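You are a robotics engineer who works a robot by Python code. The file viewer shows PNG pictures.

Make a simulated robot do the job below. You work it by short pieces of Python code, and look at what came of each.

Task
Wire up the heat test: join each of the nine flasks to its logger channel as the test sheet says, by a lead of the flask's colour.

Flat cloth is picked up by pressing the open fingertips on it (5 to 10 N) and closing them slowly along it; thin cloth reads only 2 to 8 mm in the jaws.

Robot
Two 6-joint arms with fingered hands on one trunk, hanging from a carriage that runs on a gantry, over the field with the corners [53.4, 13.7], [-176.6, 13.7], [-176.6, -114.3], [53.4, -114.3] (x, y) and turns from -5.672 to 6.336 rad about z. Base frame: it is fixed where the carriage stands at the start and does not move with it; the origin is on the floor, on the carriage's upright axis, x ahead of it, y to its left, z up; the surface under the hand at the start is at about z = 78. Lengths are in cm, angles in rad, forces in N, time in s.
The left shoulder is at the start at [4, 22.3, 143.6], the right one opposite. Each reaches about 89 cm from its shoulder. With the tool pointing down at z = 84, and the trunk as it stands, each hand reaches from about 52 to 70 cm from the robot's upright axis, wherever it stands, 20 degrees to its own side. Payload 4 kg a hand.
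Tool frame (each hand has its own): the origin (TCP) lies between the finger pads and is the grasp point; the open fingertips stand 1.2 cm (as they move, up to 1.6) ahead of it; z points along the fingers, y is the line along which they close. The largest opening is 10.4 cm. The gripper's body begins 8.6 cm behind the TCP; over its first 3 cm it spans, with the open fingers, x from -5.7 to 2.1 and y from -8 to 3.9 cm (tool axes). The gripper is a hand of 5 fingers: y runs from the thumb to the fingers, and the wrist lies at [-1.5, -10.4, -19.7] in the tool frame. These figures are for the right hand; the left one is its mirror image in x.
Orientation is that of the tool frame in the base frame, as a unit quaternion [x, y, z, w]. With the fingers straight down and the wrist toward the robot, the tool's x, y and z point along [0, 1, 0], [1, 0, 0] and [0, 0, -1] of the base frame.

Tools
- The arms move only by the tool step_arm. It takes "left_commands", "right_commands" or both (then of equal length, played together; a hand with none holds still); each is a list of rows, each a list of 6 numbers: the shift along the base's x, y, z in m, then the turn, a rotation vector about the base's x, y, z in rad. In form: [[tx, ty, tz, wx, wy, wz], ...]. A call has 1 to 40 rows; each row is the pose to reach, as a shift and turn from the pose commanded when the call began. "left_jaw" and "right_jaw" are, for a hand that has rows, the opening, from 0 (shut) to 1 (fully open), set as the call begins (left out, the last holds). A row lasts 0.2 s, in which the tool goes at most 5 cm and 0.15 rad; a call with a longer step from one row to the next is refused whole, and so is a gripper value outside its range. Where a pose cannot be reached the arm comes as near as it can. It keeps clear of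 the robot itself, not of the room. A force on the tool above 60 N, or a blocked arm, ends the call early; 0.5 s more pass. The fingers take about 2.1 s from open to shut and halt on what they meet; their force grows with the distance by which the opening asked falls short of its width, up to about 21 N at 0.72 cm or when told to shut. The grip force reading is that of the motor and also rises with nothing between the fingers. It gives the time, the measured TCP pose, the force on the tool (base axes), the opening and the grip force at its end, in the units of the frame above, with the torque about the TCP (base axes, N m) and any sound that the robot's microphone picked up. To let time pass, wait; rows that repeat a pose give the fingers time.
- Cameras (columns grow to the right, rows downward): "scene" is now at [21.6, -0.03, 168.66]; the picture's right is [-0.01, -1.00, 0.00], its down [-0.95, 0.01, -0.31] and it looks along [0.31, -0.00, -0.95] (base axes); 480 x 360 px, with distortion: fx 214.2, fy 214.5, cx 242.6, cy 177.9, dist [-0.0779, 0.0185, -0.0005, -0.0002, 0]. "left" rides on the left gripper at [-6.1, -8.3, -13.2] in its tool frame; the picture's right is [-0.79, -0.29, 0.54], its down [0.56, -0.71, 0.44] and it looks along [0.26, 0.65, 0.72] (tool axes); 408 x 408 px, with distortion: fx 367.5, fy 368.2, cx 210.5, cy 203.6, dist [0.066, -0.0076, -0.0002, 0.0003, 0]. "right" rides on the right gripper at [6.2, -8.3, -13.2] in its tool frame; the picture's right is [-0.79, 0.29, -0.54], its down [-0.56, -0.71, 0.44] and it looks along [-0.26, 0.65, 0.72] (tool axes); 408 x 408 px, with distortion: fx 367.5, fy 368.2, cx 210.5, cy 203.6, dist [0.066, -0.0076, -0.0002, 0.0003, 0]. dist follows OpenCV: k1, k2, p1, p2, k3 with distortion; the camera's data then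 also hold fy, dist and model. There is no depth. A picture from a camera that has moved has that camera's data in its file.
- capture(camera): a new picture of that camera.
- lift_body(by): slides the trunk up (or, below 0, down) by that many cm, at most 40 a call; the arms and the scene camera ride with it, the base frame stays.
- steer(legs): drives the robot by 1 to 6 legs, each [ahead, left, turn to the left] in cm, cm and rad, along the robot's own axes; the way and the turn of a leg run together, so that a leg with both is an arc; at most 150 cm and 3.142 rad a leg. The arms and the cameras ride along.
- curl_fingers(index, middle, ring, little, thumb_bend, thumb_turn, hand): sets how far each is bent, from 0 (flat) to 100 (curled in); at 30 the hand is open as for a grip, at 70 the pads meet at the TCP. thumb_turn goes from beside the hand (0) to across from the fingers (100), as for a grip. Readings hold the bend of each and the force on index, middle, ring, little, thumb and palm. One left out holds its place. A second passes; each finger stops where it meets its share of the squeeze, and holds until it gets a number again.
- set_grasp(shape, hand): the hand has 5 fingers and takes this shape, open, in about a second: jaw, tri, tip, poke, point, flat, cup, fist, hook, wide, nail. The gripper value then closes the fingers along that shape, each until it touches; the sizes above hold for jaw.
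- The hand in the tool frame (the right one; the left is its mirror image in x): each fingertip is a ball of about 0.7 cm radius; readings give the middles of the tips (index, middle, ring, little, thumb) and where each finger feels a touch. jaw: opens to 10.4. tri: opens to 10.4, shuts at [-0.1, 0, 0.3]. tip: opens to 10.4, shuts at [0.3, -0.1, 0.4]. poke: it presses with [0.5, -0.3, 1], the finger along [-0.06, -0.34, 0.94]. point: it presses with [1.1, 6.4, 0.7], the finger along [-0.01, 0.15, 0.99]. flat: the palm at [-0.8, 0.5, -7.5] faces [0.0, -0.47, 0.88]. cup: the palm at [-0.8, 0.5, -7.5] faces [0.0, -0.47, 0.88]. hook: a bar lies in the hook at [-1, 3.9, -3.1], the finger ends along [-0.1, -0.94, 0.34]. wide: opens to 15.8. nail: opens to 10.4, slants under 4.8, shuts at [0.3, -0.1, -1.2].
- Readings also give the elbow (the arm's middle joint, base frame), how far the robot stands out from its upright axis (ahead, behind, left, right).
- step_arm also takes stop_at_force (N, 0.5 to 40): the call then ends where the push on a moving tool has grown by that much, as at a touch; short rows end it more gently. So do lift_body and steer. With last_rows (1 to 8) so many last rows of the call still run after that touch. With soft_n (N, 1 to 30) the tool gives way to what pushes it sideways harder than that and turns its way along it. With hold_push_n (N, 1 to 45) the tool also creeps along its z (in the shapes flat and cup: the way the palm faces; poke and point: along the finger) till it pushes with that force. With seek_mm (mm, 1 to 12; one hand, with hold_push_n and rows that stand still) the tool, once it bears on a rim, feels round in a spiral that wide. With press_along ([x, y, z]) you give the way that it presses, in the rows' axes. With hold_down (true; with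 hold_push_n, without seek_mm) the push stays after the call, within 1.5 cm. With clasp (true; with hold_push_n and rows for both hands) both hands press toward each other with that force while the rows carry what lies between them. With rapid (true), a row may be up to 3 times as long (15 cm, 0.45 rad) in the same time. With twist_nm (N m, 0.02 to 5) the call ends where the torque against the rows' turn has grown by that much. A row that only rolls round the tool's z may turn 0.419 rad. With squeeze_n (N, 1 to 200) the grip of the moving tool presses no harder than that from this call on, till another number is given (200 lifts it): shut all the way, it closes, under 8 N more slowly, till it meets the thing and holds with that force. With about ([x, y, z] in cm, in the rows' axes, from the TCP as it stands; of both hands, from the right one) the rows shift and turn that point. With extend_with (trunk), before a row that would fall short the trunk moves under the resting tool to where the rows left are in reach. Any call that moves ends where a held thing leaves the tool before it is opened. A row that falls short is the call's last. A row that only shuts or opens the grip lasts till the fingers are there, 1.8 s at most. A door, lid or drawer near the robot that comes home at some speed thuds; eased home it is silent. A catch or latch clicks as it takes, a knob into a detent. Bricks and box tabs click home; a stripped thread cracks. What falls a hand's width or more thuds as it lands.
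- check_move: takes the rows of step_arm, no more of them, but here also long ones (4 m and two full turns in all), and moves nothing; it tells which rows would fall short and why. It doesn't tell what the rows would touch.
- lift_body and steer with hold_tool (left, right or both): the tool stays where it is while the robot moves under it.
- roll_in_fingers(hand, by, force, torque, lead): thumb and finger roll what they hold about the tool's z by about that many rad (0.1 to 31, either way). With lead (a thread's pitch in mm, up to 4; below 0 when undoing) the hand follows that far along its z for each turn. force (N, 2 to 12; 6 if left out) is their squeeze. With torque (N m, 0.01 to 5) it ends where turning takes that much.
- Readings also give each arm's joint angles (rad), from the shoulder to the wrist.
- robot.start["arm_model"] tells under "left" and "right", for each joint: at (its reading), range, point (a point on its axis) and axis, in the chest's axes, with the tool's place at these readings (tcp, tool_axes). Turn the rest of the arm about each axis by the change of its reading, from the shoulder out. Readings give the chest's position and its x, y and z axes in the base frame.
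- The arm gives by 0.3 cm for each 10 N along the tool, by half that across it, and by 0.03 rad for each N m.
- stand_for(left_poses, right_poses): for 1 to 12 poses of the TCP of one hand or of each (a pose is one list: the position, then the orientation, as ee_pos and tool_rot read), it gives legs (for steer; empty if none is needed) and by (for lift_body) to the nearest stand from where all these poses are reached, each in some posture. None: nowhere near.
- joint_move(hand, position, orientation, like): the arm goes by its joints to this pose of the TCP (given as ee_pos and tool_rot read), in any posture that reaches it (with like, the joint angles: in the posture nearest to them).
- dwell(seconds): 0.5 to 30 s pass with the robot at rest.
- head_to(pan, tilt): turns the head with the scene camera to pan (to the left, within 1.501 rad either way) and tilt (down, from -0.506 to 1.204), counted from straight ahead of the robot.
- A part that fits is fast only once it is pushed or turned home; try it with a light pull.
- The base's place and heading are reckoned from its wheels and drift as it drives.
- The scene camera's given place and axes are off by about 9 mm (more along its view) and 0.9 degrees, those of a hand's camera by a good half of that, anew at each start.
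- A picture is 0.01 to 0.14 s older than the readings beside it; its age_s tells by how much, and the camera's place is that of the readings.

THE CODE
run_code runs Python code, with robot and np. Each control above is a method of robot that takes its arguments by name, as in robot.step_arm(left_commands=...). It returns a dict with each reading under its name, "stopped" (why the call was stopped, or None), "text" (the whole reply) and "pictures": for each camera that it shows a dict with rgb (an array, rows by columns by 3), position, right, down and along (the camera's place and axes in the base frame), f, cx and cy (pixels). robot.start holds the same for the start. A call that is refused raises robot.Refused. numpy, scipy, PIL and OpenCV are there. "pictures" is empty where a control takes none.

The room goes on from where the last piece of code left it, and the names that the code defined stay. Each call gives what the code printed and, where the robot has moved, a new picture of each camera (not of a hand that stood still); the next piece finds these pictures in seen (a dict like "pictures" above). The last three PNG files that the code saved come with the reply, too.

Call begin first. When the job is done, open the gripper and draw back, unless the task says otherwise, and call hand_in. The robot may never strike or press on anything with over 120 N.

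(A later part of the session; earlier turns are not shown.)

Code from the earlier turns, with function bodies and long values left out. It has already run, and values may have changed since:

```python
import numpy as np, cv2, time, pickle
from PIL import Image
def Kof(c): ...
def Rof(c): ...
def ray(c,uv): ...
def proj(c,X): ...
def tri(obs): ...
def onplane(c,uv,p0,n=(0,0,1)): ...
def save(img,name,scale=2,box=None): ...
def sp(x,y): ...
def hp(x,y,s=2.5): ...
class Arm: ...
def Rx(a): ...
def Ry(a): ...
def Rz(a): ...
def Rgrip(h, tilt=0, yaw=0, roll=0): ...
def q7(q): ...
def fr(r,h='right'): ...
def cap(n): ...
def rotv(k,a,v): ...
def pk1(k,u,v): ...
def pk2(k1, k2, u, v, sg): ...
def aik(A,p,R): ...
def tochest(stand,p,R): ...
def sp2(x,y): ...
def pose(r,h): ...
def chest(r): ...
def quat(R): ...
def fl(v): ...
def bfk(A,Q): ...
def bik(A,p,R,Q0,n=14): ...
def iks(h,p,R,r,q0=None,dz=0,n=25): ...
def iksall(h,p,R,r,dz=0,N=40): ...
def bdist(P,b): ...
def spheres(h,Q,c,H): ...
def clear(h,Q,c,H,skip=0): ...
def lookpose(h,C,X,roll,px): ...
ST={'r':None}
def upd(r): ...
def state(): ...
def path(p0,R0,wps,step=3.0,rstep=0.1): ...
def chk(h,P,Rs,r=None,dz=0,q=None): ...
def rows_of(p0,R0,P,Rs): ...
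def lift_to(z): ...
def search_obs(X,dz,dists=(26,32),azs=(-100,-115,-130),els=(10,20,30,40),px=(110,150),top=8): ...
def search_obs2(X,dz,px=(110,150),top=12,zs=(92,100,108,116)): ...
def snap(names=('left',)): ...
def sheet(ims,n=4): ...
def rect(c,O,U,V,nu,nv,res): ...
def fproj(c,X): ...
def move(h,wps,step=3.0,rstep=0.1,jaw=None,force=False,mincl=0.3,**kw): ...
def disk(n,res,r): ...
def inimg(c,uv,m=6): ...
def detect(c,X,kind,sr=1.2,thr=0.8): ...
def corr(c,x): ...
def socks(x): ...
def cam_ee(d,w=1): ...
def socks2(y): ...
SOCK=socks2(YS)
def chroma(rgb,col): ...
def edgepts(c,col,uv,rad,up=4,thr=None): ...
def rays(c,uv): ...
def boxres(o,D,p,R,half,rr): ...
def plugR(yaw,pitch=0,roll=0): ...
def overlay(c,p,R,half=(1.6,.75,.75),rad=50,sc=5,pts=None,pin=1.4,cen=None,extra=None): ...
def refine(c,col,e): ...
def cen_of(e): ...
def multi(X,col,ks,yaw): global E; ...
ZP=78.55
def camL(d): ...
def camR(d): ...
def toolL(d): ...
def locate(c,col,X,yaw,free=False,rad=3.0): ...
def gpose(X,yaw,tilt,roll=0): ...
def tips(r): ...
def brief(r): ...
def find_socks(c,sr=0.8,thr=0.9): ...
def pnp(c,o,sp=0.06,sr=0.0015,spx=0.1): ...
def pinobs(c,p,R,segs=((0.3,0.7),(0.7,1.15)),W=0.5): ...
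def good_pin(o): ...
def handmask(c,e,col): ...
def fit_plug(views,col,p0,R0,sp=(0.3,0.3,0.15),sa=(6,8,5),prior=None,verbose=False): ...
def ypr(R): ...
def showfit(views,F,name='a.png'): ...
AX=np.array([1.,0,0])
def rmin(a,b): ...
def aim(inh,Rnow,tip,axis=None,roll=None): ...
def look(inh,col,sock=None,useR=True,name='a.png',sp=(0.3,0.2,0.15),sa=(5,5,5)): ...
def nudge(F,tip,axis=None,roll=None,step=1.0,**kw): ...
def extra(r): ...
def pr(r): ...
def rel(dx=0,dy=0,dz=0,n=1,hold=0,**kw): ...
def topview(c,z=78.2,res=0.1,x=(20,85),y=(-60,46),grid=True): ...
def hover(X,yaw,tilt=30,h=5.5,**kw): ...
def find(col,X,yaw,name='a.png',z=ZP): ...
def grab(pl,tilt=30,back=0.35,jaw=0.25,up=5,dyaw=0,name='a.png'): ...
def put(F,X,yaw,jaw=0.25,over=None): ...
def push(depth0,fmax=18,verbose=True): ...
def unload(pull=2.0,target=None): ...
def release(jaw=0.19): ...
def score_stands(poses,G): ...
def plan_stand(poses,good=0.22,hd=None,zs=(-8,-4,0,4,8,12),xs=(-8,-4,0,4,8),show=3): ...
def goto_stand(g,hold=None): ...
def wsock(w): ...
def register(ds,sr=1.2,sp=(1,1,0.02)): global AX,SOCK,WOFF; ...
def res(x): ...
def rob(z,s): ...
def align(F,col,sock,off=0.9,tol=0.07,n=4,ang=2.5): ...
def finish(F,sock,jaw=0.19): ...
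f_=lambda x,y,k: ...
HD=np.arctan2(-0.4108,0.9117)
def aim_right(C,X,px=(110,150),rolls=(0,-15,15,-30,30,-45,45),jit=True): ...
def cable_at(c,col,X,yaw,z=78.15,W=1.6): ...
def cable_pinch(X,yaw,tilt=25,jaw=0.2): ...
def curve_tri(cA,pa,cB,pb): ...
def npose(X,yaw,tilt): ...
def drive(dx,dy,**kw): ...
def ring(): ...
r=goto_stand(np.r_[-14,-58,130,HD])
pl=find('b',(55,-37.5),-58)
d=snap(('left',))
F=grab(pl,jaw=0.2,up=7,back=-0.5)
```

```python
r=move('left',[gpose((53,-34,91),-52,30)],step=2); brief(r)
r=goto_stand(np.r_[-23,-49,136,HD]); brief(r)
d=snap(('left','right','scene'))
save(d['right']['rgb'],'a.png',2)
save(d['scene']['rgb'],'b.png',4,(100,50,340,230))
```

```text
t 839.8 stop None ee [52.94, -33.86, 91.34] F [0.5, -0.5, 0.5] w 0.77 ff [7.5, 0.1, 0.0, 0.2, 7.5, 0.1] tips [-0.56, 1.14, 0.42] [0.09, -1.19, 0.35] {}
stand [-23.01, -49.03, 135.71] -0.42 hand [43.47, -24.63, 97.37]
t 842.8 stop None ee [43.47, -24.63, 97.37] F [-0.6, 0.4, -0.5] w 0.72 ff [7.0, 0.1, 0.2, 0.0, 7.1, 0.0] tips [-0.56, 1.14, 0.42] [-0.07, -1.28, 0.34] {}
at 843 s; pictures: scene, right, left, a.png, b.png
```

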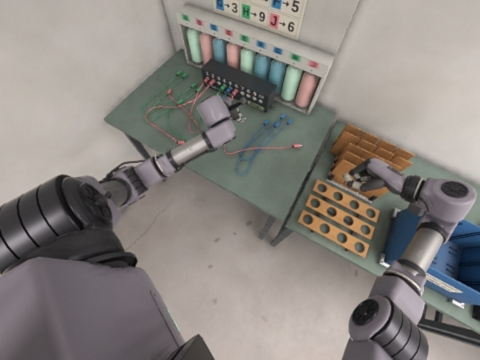

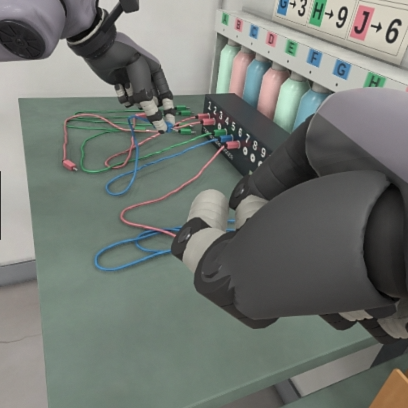

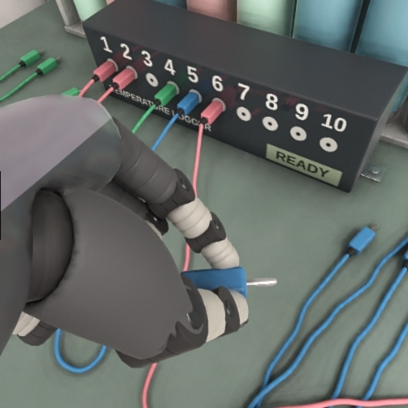

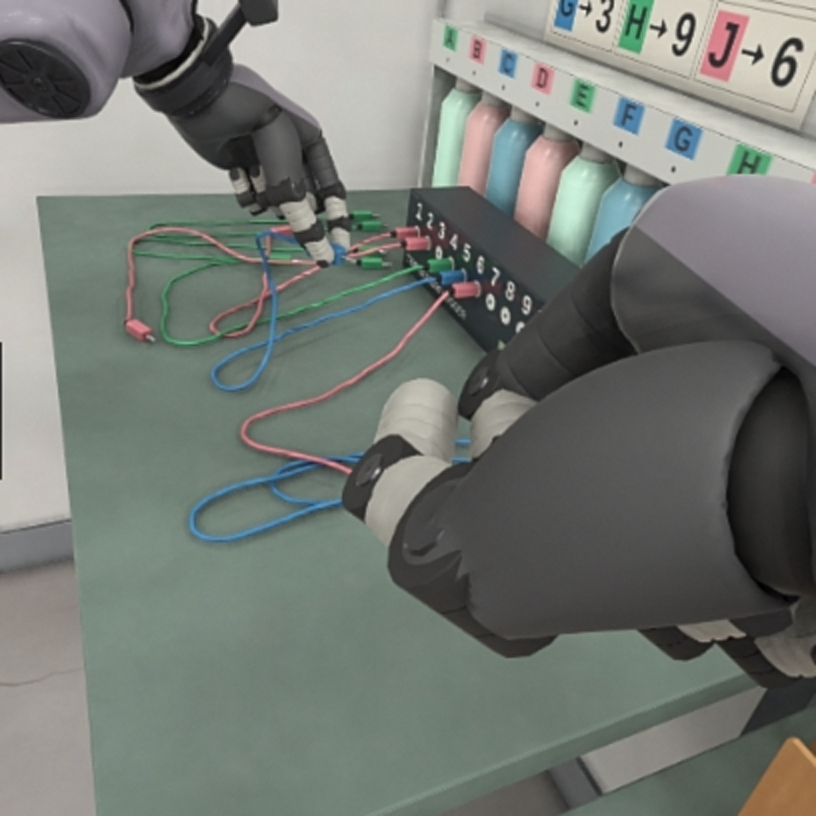

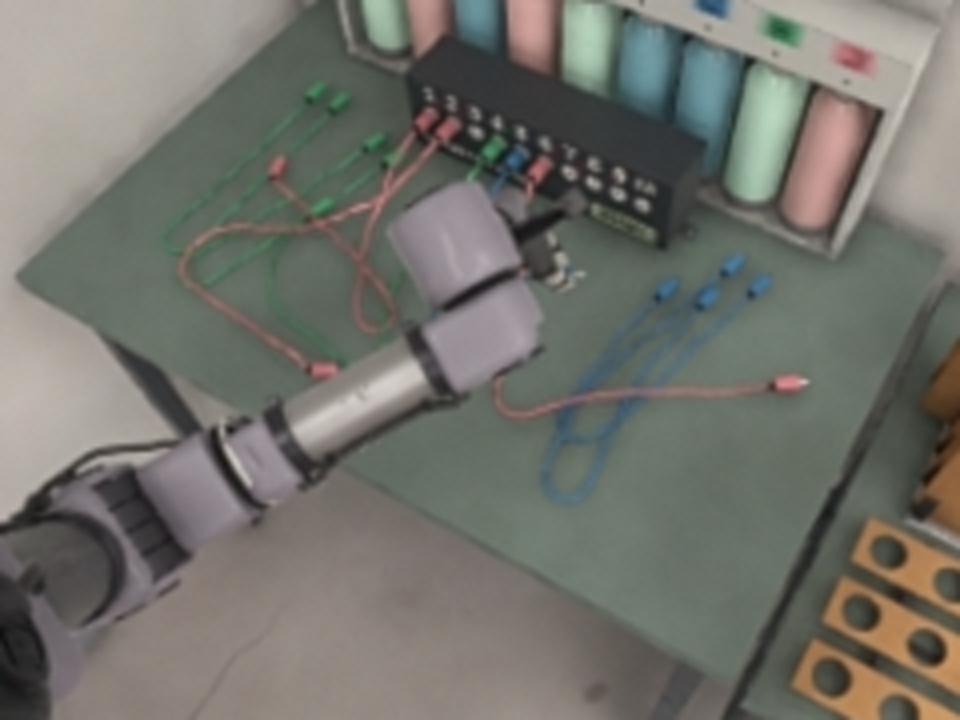

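```python
r=goto_stand(np.r_[-35,-45,130,HD]); brief(r)
r=move('left',[gpose((31,-19.5,84),-45,30)],step=1.5); brief(r)
d=snap(('left','right','scene'))
save(d['right']['rgb'],'a.png',2)
```

```text
stand [-34.86, -44.98, 130.05] -0.425 hand [31.79, -20.8, 91.72]
t 846.2 stop None ee [31.79, -20.8, 91.72] F [0.0, -0.1, 0.3] w 0.72 ff [7.1, 0.0, 0.0, 0.0, 7.1, 0.1] tips [-0.56, 1.14, 0.42] [-0.07, -1.28, 0.34] {}
t 848.1 stop None ee [30.52, -19.07, 84.2] F [0.4, -0.2, -0.4] w 0.72 ff [7.0, 0.0, 0.0, 0.0, 7.0, 0.1] tips [-0.56, 1.14, 0.42] [-0.07, -1.28, 0.34] {}
at 849 s; pictures: scene, right, left, a.png
```

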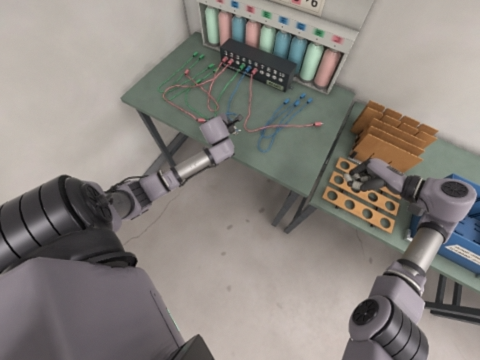

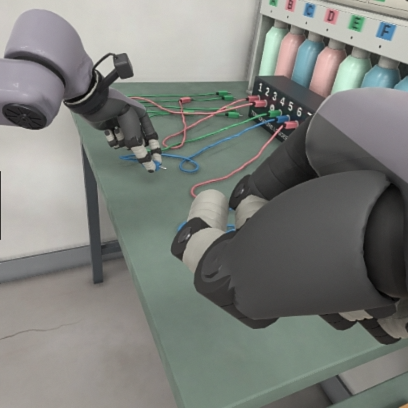

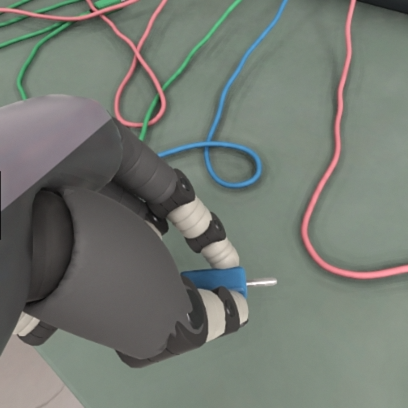

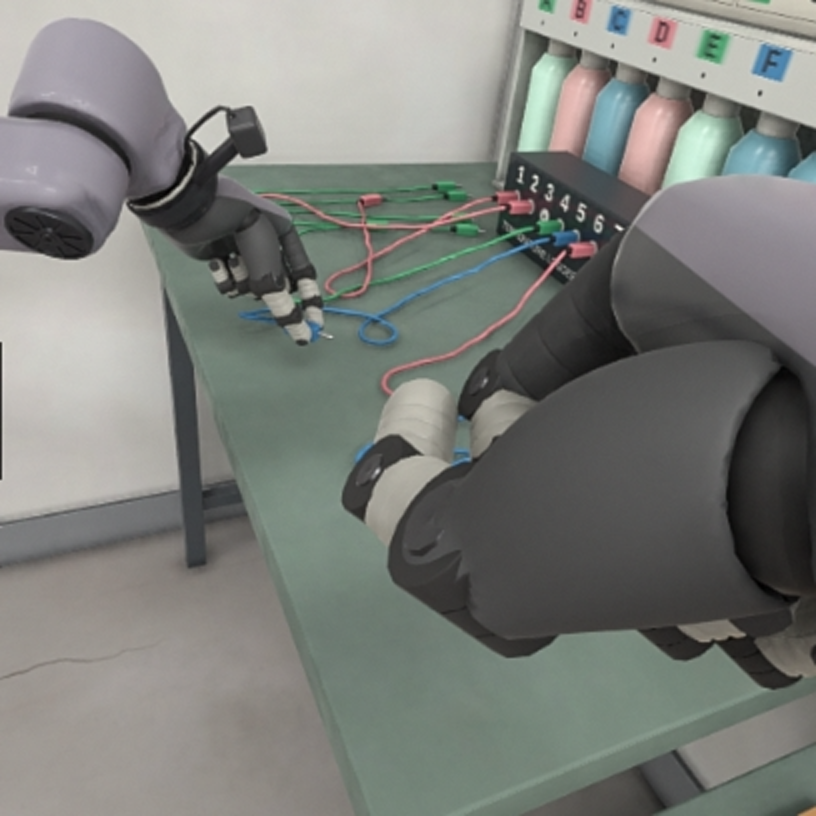

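```python
put(F,(30.5,-18.5),-55,jaw=0.25)
r=move('left',[gpose((29,-19,88),-45,30)],step=1.5)
d=snap(('left','right','scene'))
Image.fromarray(topview(camL(d),res=0.06,x=(20,68),y=(-40,15))).save('a.png')
```

```text
STOPPED stopped in row 9 (left hand): the force on the tool changed by as much as was asked; the commanded pose now lies on the row's line, as far along as the tool got
tips z [78.981 78.833]
at 859 s; pictures: scene, left, a.png
```

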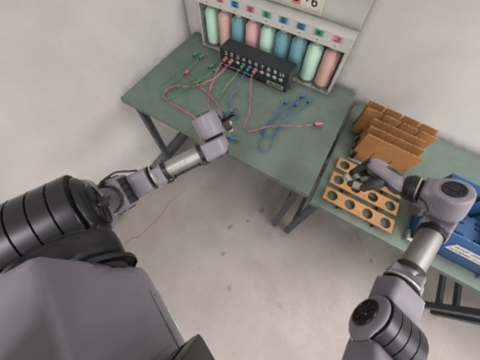

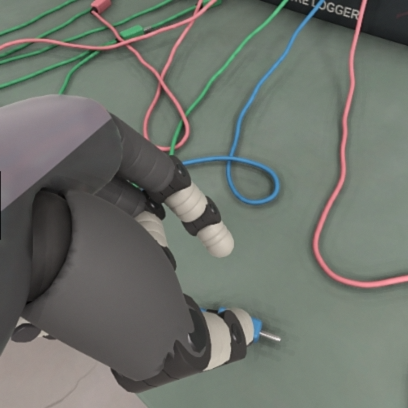

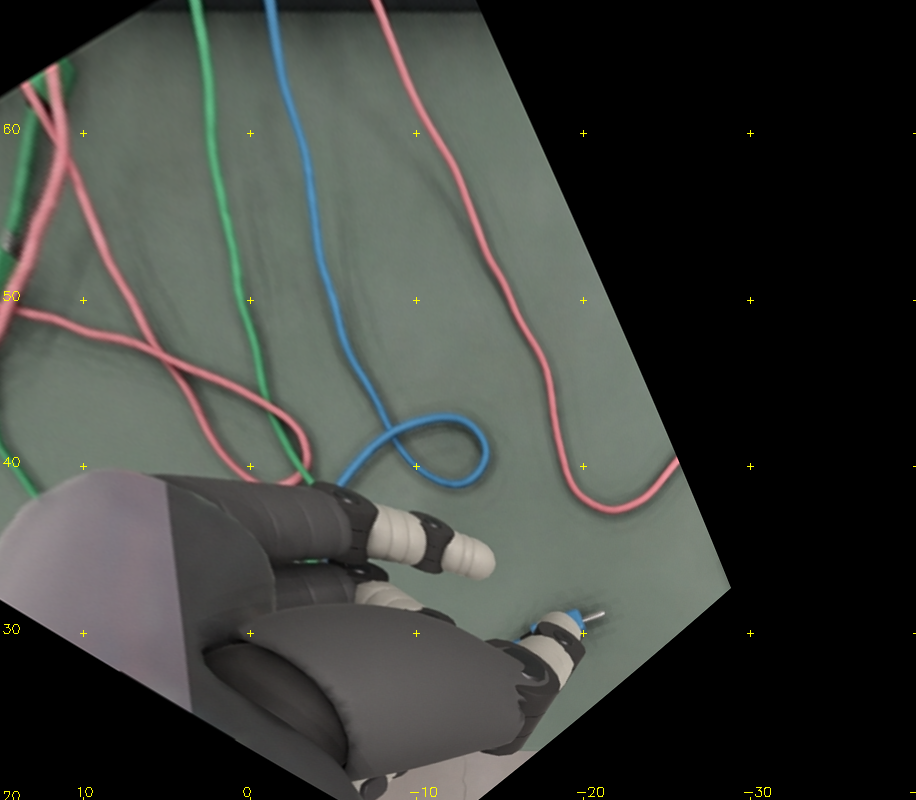

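```python
FREE={'5':(30.3,-18.5,-70),'2':(30.5,-0.5,-65),'1':(54,24,10),'4':(51,14.7,-15),'6':(57,-48,-38)}
r=move('left',[gpose((31,-21,91),-40,30)],step=1.5)
r=goto_stand(np.r_[-13,-68,130,HD])
d=snap(('left','right','scene'))
Image.fromarray(topview(camL(d),res=0.05,x=(25,72),y=(-55,-15))).save('b.png')
hover((57,-48),-38,h=6)
pl=find('r',(57,-48),-38)
```

```text
stand [-12.75, -68.2, 130.17] -0.42 hand [52.75, -43.56, 90.93]
plug [ 56.93 -47.68  78.55] -51.7 inliers 1.0
at 864 s; pictures: scene, right, left, b.png, a.png
```

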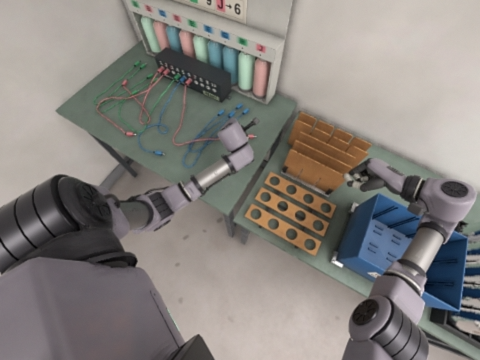

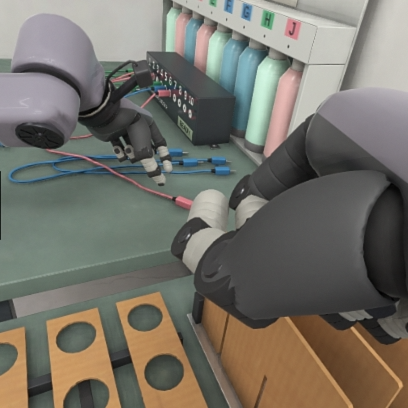

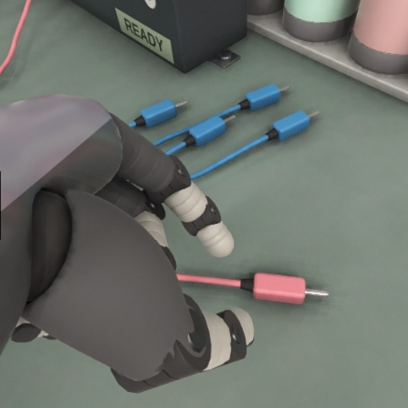

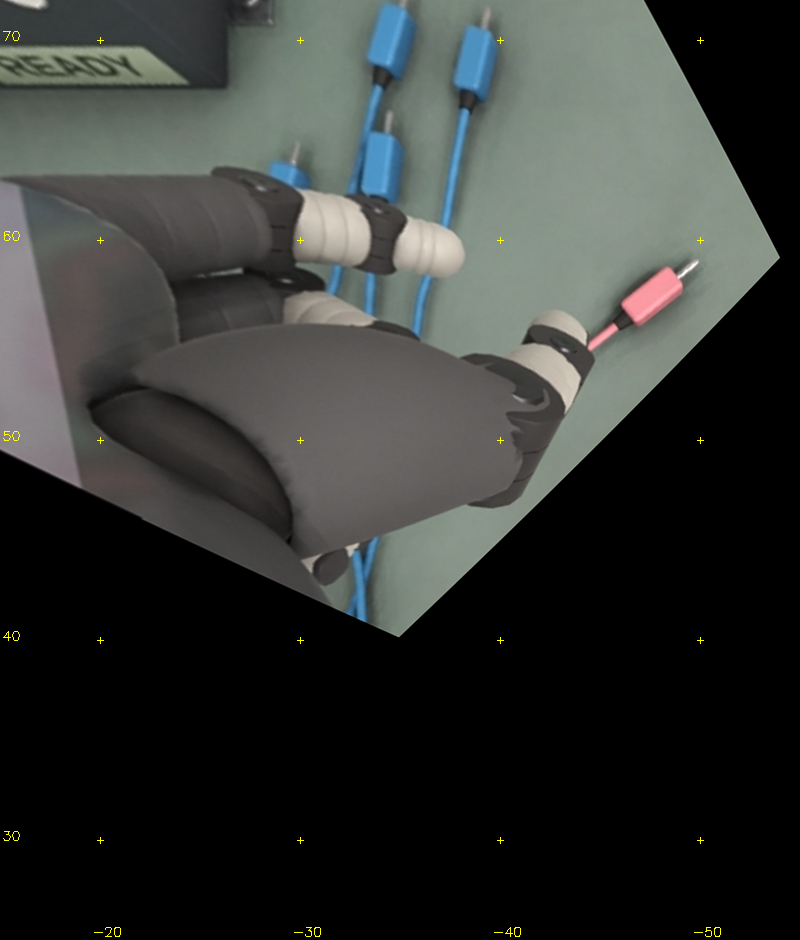

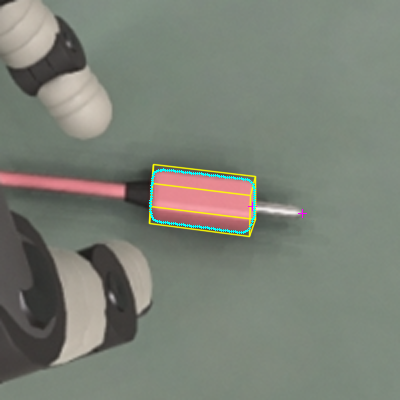

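```python
F=grab(pl,jaw=0.25,up=7,back=0.3)
r=move('left',[gpose((54,-44,91),-50,30)],step=2)
r=goto_stand(np.r_[-38,-64,132,HD]); brief(r)
d=snap(('left','right','scene'))
save(d['scene']['rgb'],'b.png',4,(100,50,340,230))
```

```text
STOPPED stopped in row 12 (left hand): the force on the tool changed by as much as was asked; the commanded pose now lies on the row's line, as far along as the tool got
tips z [79.06 79.06]
t 872.2 stop None ee [56.49, -47.2, 79.06] F [-0.15, -0.3, 1.5] w 0.98 ff [12.3, 0.0, 0.0, 0.0, 14.4, 0.0] tips [-0.55, 0.82, 0.39] [-0.06, -1.26, 0.22] {}
on table [ 56.7  -47.67  78.55] [-57.8  -0.3   1.4] in hand [-0.106 -0.197  0.701] [-0.805 -0.323  0.499]
t 875.0 stop None ee [56.34, -47.11, 86.12] F [0.1, -0.3, 0.0] w 0.84 ff [6.0, 0.0, 0.0, 0.1, 6.1, 0.0] tips [-0.61, 0.91, 0.31] [0.01, -1.42, 0.28] {}
   plug from pinch [ 0.11 -0.03 -0.46]
socks L 2 0.05 [0.02 0.01 0.  ] R 6 0.06 | change [ 0.09 -0.03 -0.01  1.45 -0.78  3.43] ypr [-54.4   0.6   2.9] sd [0.01 0.05 0.11] pins [[-0.01, 0.01]] ff 6.1 6.1 F [-0.22, -0.11, -0.07]
stand [-38.12, -63.87, 131.96] -0.426 hand [28.35, -39.29, 93.05]
t 880.2 stop None ee [28.35, -39.29, 93.05] F [-0.4, 0.2, -0.7] w 0.84 ff [6.1, 0.0, 0.0, 0.0, 6.1, 0.0] tips [-0.61, 0.91, 0.31] [0.01, -1.42, 0.28] {}
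at 881 s; pictures: scene, right, left, a.png, b.png
```

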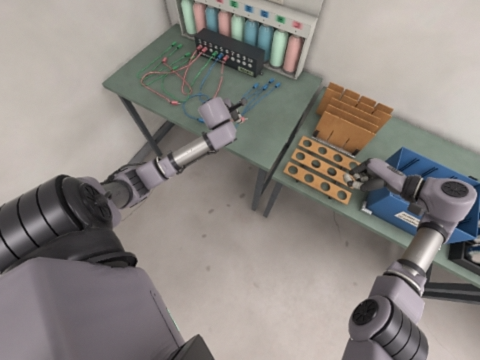

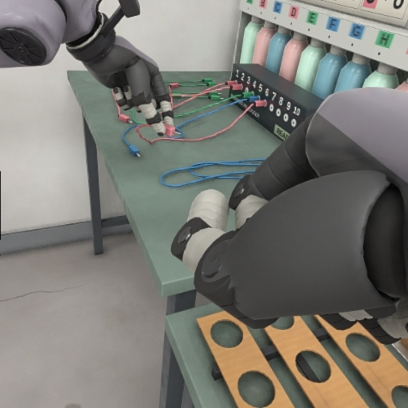

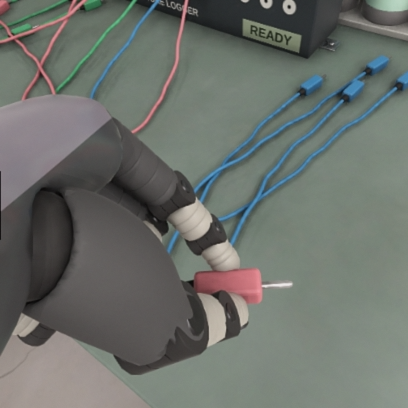

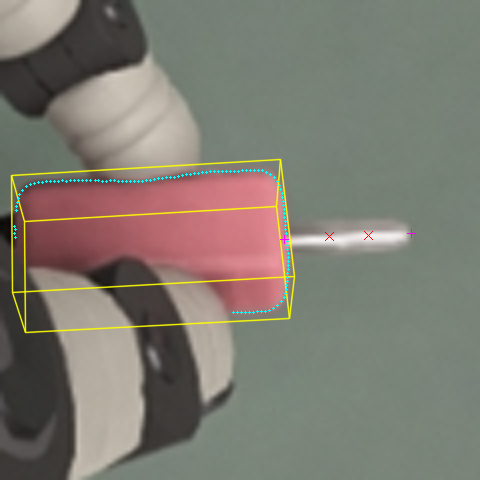

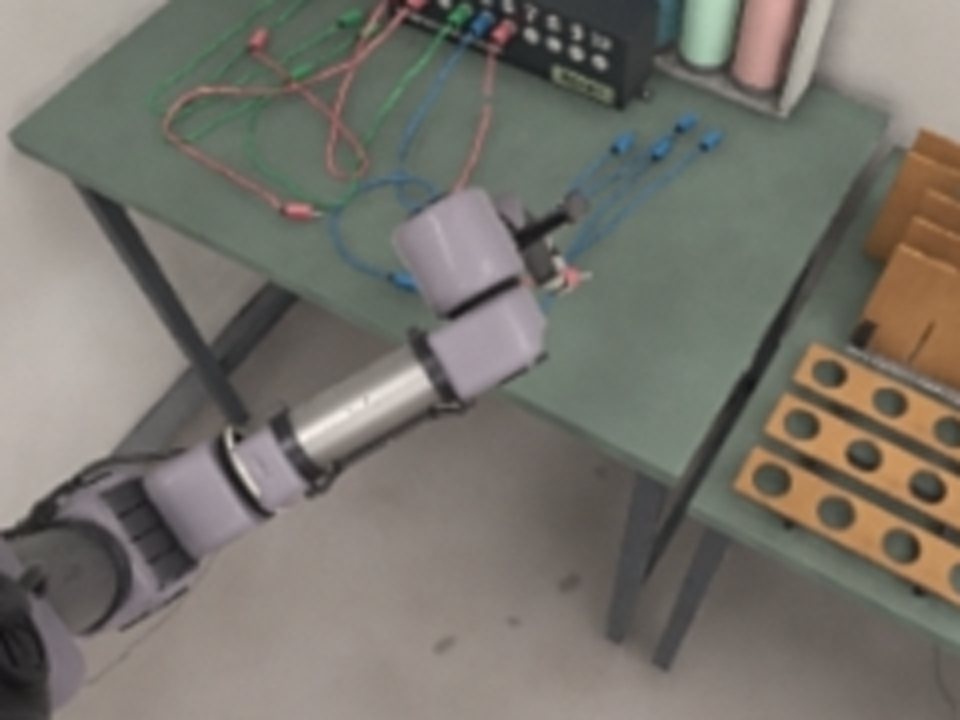

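```python
r=goto_stand(np.r_[-37,-68,128,HD])
r=move('left',[gpose((30,-45,82),-52,30)],step=1.5); brief(r)
d=snap(('left','right','scene'))
save(d['right']['rgb'],'a.png',2)
```

```text
stand [-37.08, -68.15, 128.0] -0.423 hand [29.3, -43.48, 89.14]
t 884.4 stop None ee [29.66, -44.84, 82.24] F [0.2, 0.8, 0.4] w 0.84 ff [6.0, 0.0, 0.1, 0.0, 6.0, 0.1] tips [-0.61, 0.91, 0.31] [0.01, -1.42, 0.28] {}
at 885 s; pictures: scene, right, left, a.png
```

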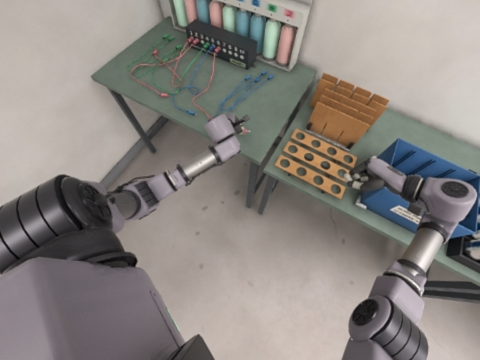

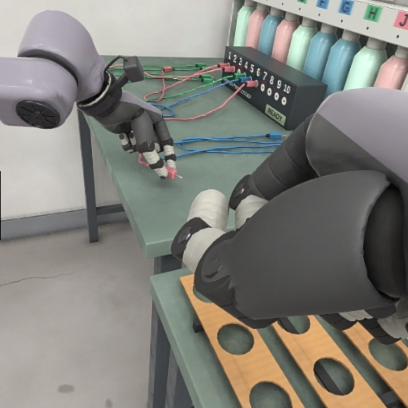

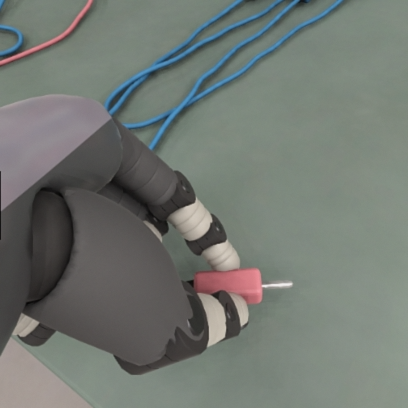

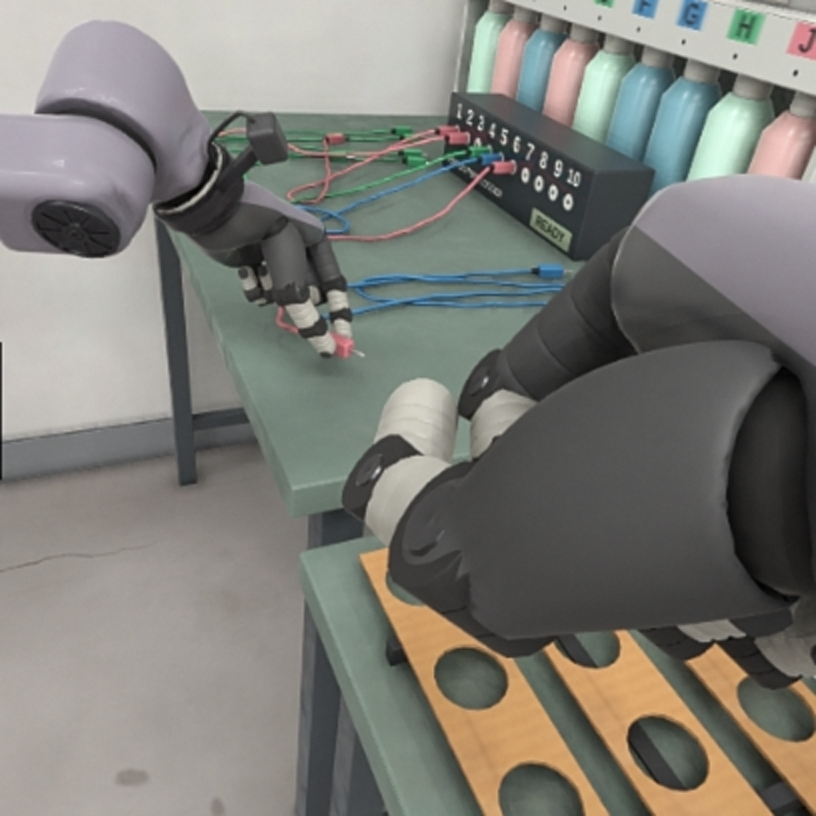

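```python
put(F,(32,-46),-58,jaw=0.25)
r=move('left',[gpose((31,-45,90),-40,30)],step=1.5)
d=snap(('left','right','scene'))
Image.fromarray(topview(camL(d),res=0.04,x=(20,55),y=(-52,-12))).save('a.png')
r=goto_stand(np.r_[-38,-66,128,HD])
r=move('left',[gpose((30,-40,86),-10,30)],step=1.5)
d=snap(('left','right','scene'))
Image.fromarray(topview(camL(d),res=0.03,x=(24,54),y=(-42,-14))).save('b.png')
```

```text
STOPPED stopped in row 10 (left hand): the force on the tool changed by as much as was asked; the commanded pose now lies on the row's line, as far along as the tool got
tips z [78.925 79.029]
stand [-37.86, -65.92, 127.92] -0.426 hand [29.7, -42.57, 90.24]
at 898 s; pictures: scene, right, left, a.png, b.png
```

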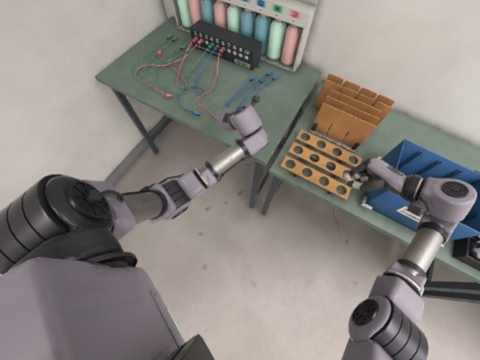

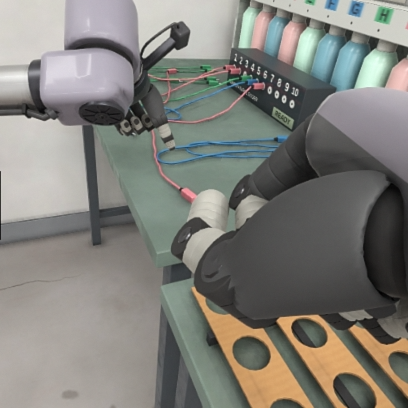

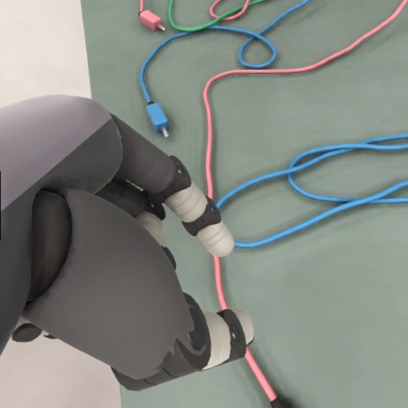

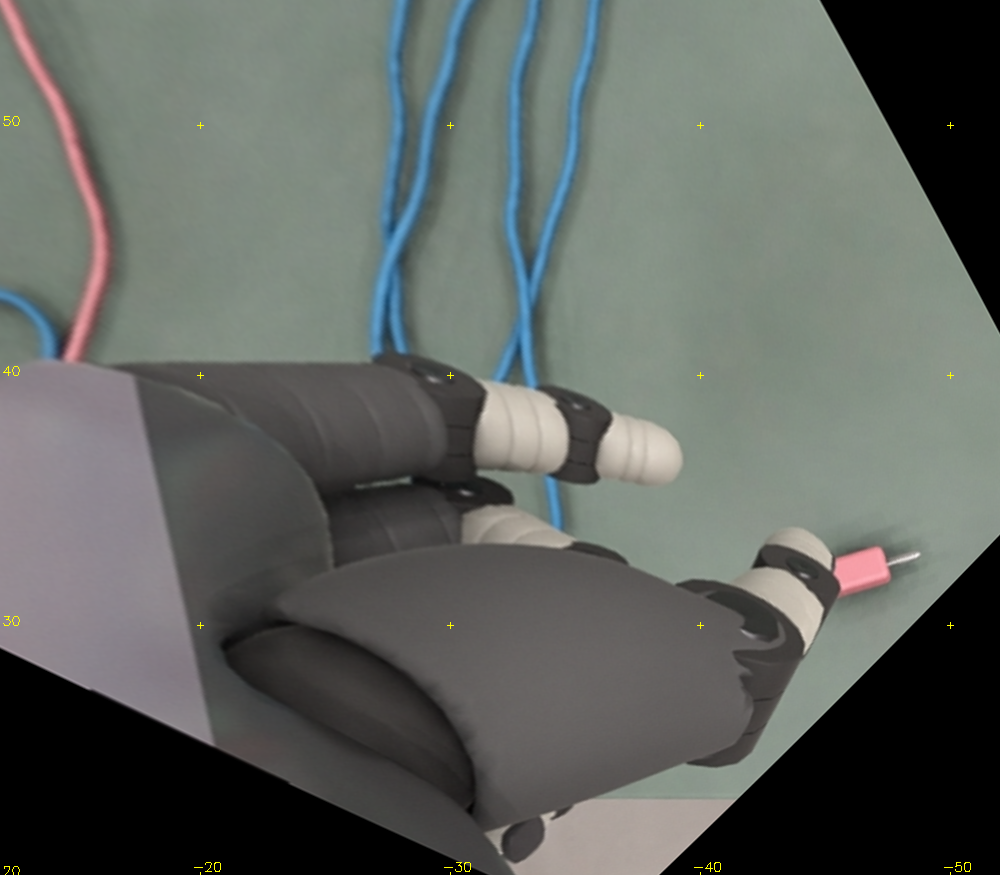

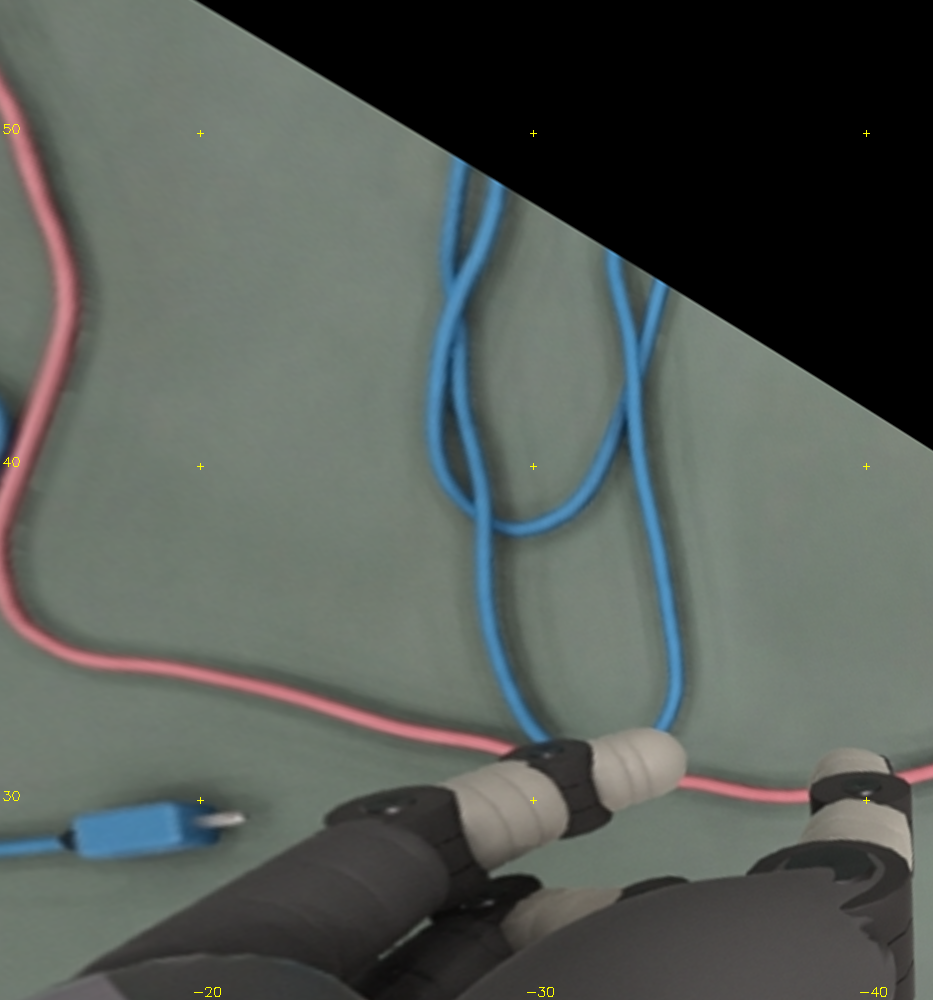

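```python
FREE['5']=(29,-18,-85); FREE['6']=(31.5,-46,-72)
r=move('left',[gpose((30,-40,92),-10,30)],step=1.5)
g=plan_stand([gpose((68.5,-34.3,ZP),-12,30),gpose((65,-35,ZP+7),-12,30),gpose((60,-30,90),-5,30)],xs=(-12,-8,-4,0,4),zs=(-8,-4,0),hd=(HD,))
r=goto_stand(np.r_[-3,-64,130,HD])
hover((68.5,-34.3),-12,h=6)
pl=find('b',(68.5,-34.3),-12)
```

```text
here [-9. -9. -9.]
[  0.   -66.   134.    -0.42] [0.52 0.57 0.4 ]
[  4.   -66.   134.    -0.42] [0.53 0.56 0.37]
[ -4.   -66.   130.    -0.42] [0.51 0.56 0.34]
stand [-3.19, -64.24, 130.12] -0.417 hand [63.98, -38.19, 94.26]
plug [ 69.48 -34.88  78.55] -16.8 inliers 0.88
at 904 s; pictures: scene, right, left, a.png
```

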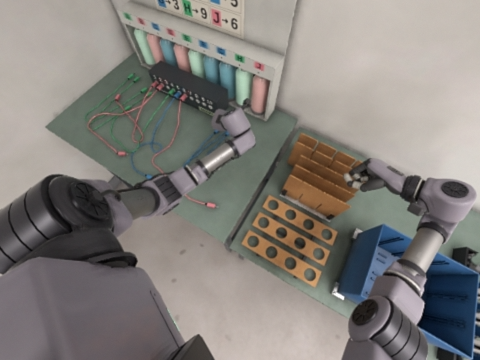

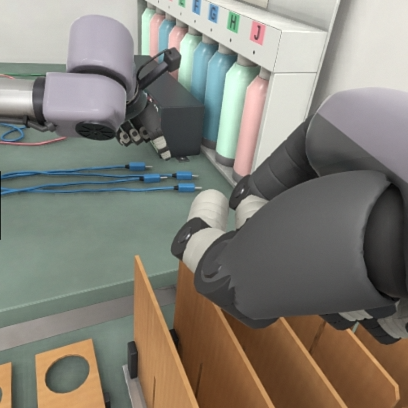

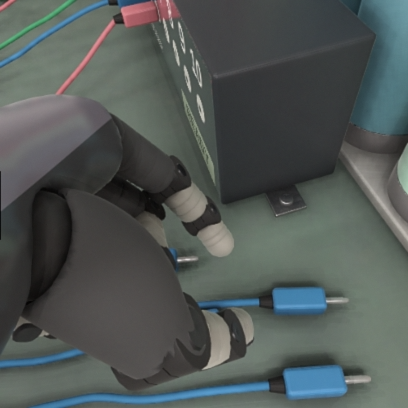

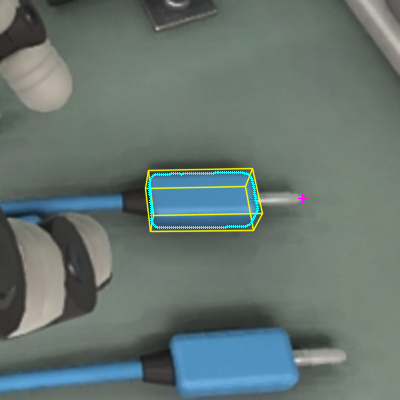

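```python
F=grab(pl,jaw=0.2,up=6,back=0.5)
```

```text
STOPPED stopped in row 12 (left hand): the force on the tool changed by as much as was asked; the commanded pose now lies on the row's line, as far along as the tool got
tips z [78.92 78.9 ]
t 913.2 stop None ee [68.47, -34.73, 79.05] F [0.27, -0.31, 1.99] w 0.9 ff [14.4, 0.0, 0.0, 0.0, 16.8, 0.1] tips [-0.65, 0.77, 0.38] [0.19, -1.2, 0.18] {}
on table [ 69.16 -35.24  78.53] [-23.8  -0.4   2.8] in hand [-0.44  -0.334  0.888] [-0.801 -0.328  0.501]
t 916.1 stop None ee [68.37, -34.79, 85.12] F [-0.2, 0.5, 0.5] w 0.91 ff [5.8, 0.0, 0.0, 0.0, 5.7, 0.0] tips [-0.58, 0.93, 0.45] [-0.13, -1.28, 0.35] {}
   plug from pinch [ 0.44 -0.07 -0.4 ]
socks L 0 0 [0. 0. 0.] R 3 0.05 | change [ 0.09  0.07 -0.04  1.35 -1.3   5.06] ypr [-18.8   1.2   4.2] sd [0.01 0.04 0.1 ] pins [[0.0, 0.01]] ff 5.8 5.8 F [0.01, 0.13, -0.12]
at 917 s; pictures: scene, left, a.png
```

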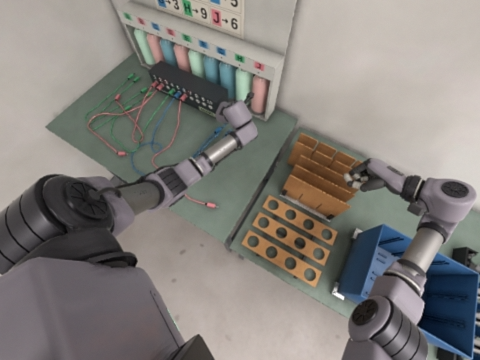

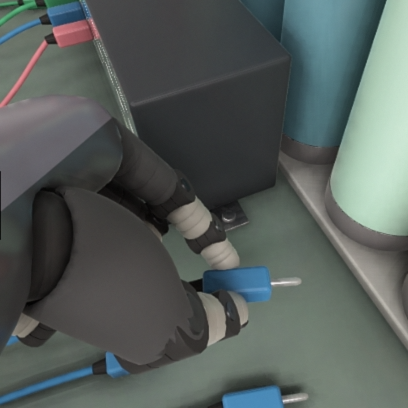

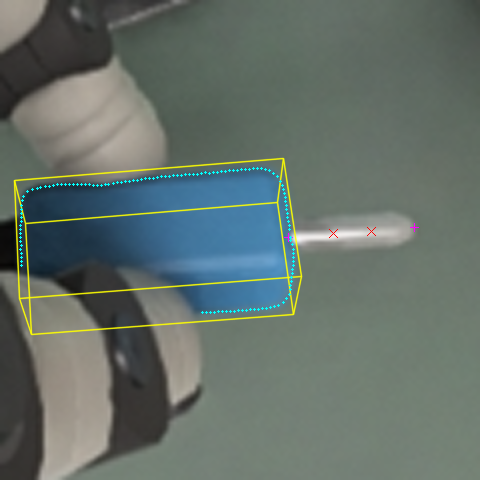

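```python
p,R=F['tool']
T0=aim(F['inh'],R,np.r_[SOCK['3'][0]-5,-30,92.5],roll=0)
r=move('left',[(p+[-3,0,5],R),T0],step=2); brief(r)
r=goto_stand(np.r_[-1,-48,132,HD]); brief(r)
d=snap(('left','right','scene')); save(d['right']['rgb'],'a.png',2)
```

```text
t 918.5 stop None ee [58.49, -29.75, 92.91] F [-0.1, 1.2, 0.3] w 0.86 ff [5.8, 0.1, 0.0, 0.1, 5.9, 0.0] tips [-0.58, 0.93, 0.45] [0.05, -1.3, 0.28] {}
stand [-1.11, -48.2, 131.98] -0.425 hand [60.71, -13.89, 95.06]
t 921.2 stop None ee [60.71, -13.89, 95.06] F [-0.3, 0.1, 0.4] w 0.86 ff [6.0, 0.0, 0.1, 0.1, 5.8, 0.1] tips [-0.58, 0.93, 0.45] [0.05, -1.3, 0.28] {}
at 922 s; pictures: scene, right, left, a.png
```

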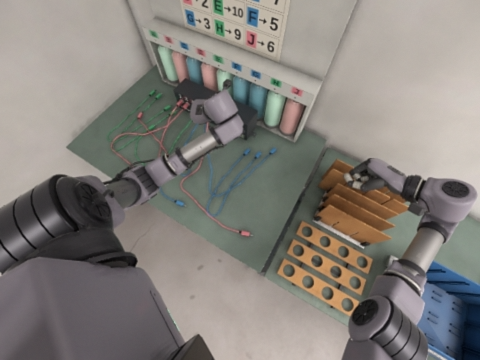

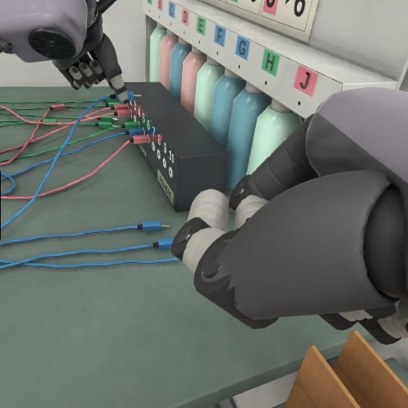

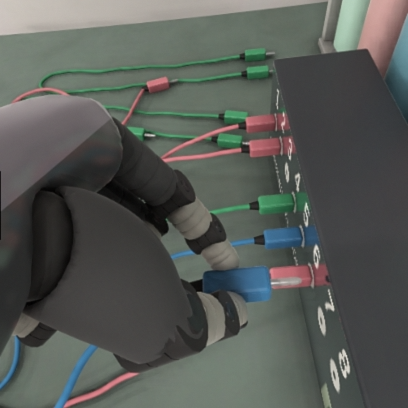

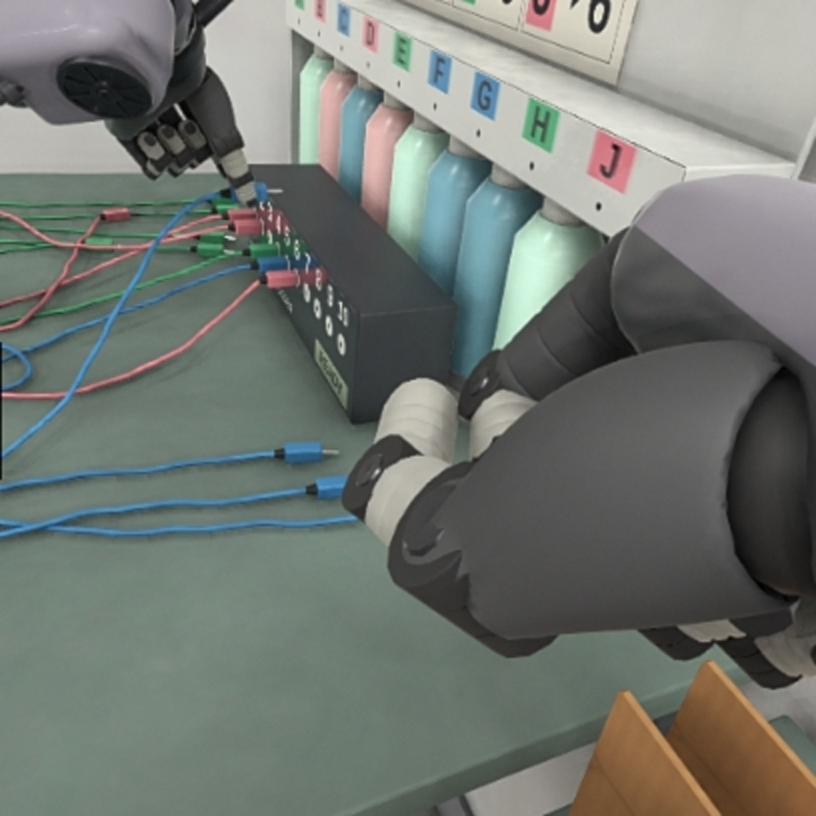

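```python
r=move('left',[(pose(ST['r'],'left')[0]+[-1,2,-4],pose(ST['r'],'left')[1])],step=2)
r=goto_stand(np.r_[0,-35,132,HD]); brief(r)
d=snap(('left','right')); register([d])
p,R=toolL(d)
T0=aim(F['inh'],R,SOCK['3']-3.0*AX+[0,0,4.0],roll=0); move('left',T0,step=1.5)
F=look(F['inh'],'b','3',sp=(0.2,0.1,0.08),sa=(3,2.5,5))
```

```text
stand [-0.04, -35.17, 132.05] -0.424 hand [60.58, 1.58, 90.99]
t 924.5 stop None ee [60.58, 1.58, 90.99] F [-0.1, 0.1, 0.1] w 0.97 ff [5.6, 0.1, 0.0, 0.0, 5.7, 0.0] tips [-0.58, 0.93, 0.45] [-0.01, -1.27, 0.16] {}
registered [ 0.013  0.09  -0.001] sd [0.044 0.044 0.001] n [1, 9] max res 1.8
   plug from pinch [ 0.47 -0.03 -0.48]
socks L 1 0.0 [ 0.01 -0.   -0.  ] R 9 0.07 | change [ 0.02 -0.   -0.02 -0.4  -1.27  1.99] ypr [2.  1.5 3.7] sd [0.01 0.04 0.1 ] pins [[-0.0, 0.0], [None, None]] ff 5.9 6.1 F [0.18, -0.15, 0.2]
   tip - socket [-2.847  0.021  4.144]
at 926 s; pictures: scene, right, left, a.png
```

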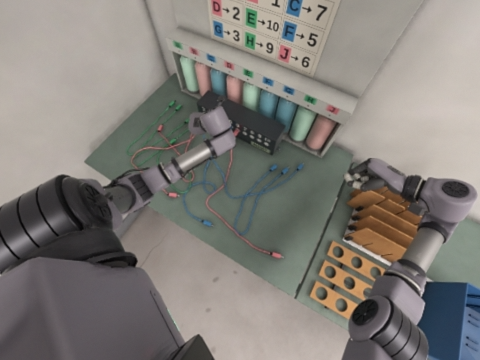

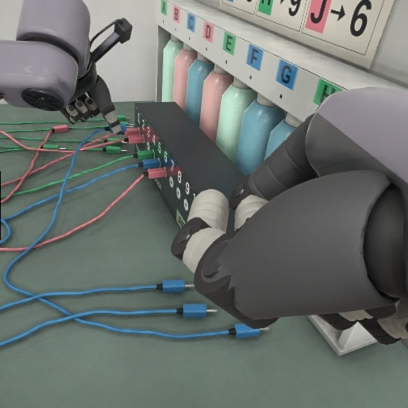

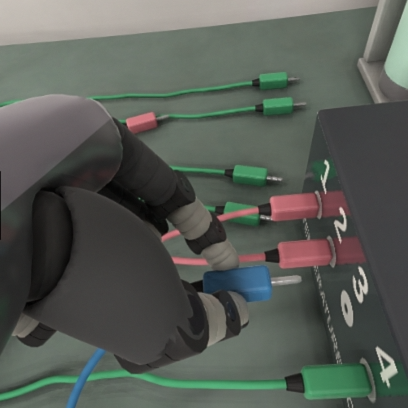

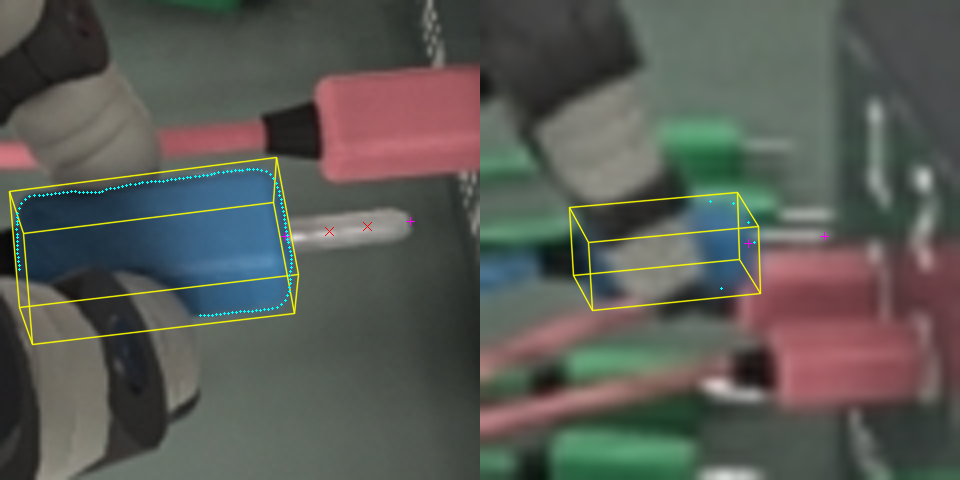

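```python
r=nudge(F,SOCK['3']-2.7*AX,stop_at_force=4); brief(r)
F=look(F['inh'],'b','3',sp=(0.2,0.1,0.08),sa=(3,2.5,5),name='b.png')
F=align(F,'b','3')
```

```text
t 928.4 stop None ee [60.81, 1.43, 84.61] F [0.1, -0.3, -0.6] w 0.91 ff [6.0, 0.0, 0.0, 0.0, 6.1, 0.0] tips [-0.58, 0.93, 0.45] [-0.1, -1.39, 0.26] {}
   plug from pinch [ 0.46 -0.03 -0.49]
socks L 1 0.01 [ 0.03 -0.06 -0.  ] R 9 0.07 | change [-0.04 -0.02  0.    0.56 -1.43 -2.49] ypr [-2.9  1.3  4.7] sd [0.01 0.03 0.06] pins [[-0.0, 0.0], [-0.02, None]] ff 5.9 5.9 F [0.12, 0.05, 0.04]
   tip - socket [-2.778 -0.059  0.061]
   plug from pinch [ 0.45 -0.02 -0.5 ]
socks L 1 0.01 [-0.04 -0.08  0.02] R 9 0.06 | change [-0.01  0.01 -0.01  0.42  0.12 -0.13] ypr [-0.1 -0.3  4.9] sd [0.01 0.03 0.06] pins [[-0.01, 0.0], [None, None]] ff 5.7 5.9 F [-0.22, -0.01, -0.15]
   tip - socket [-0.907  0.105 -0.073]
   plug from pinch [ 0.45 -0.02 -0.5 ]
socks L 1 0.0 [ 0.03 -0.05  0.  ] R 9 0.06 | change [ 0.   -0.    0.    0.22 -0.61 -0.25] ypr [-0.4  0.4  5.1] sd [0.01 0.03 0.06] pins [[-0.01, 0.01], [-0.31, -0.4]] ff 5.7 5.9 F [0.03, 0.4, -0.26]
   tip - socket [-0.965 -0.105  0.135]
   plug from pinch [ 0.45 -0.02 -0.51]
socks L 1 0.0 [-0.   -0.06  0.01] R 9 0.06 | change [-0.    0.01 -0.01  0.15  0.19  0.05] ypr [-0.3  0.2  5.3] sd [0.01 0.03 0.06] pins [[-0.01, 0.0], [None, None]] ff 5.8 5.9 F [0.16, -0.21, -0.56]
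   tip - socket [-0.865 -0.03  -0.051]
at 933 s; pictures: scene, left, b.png, a.png
```

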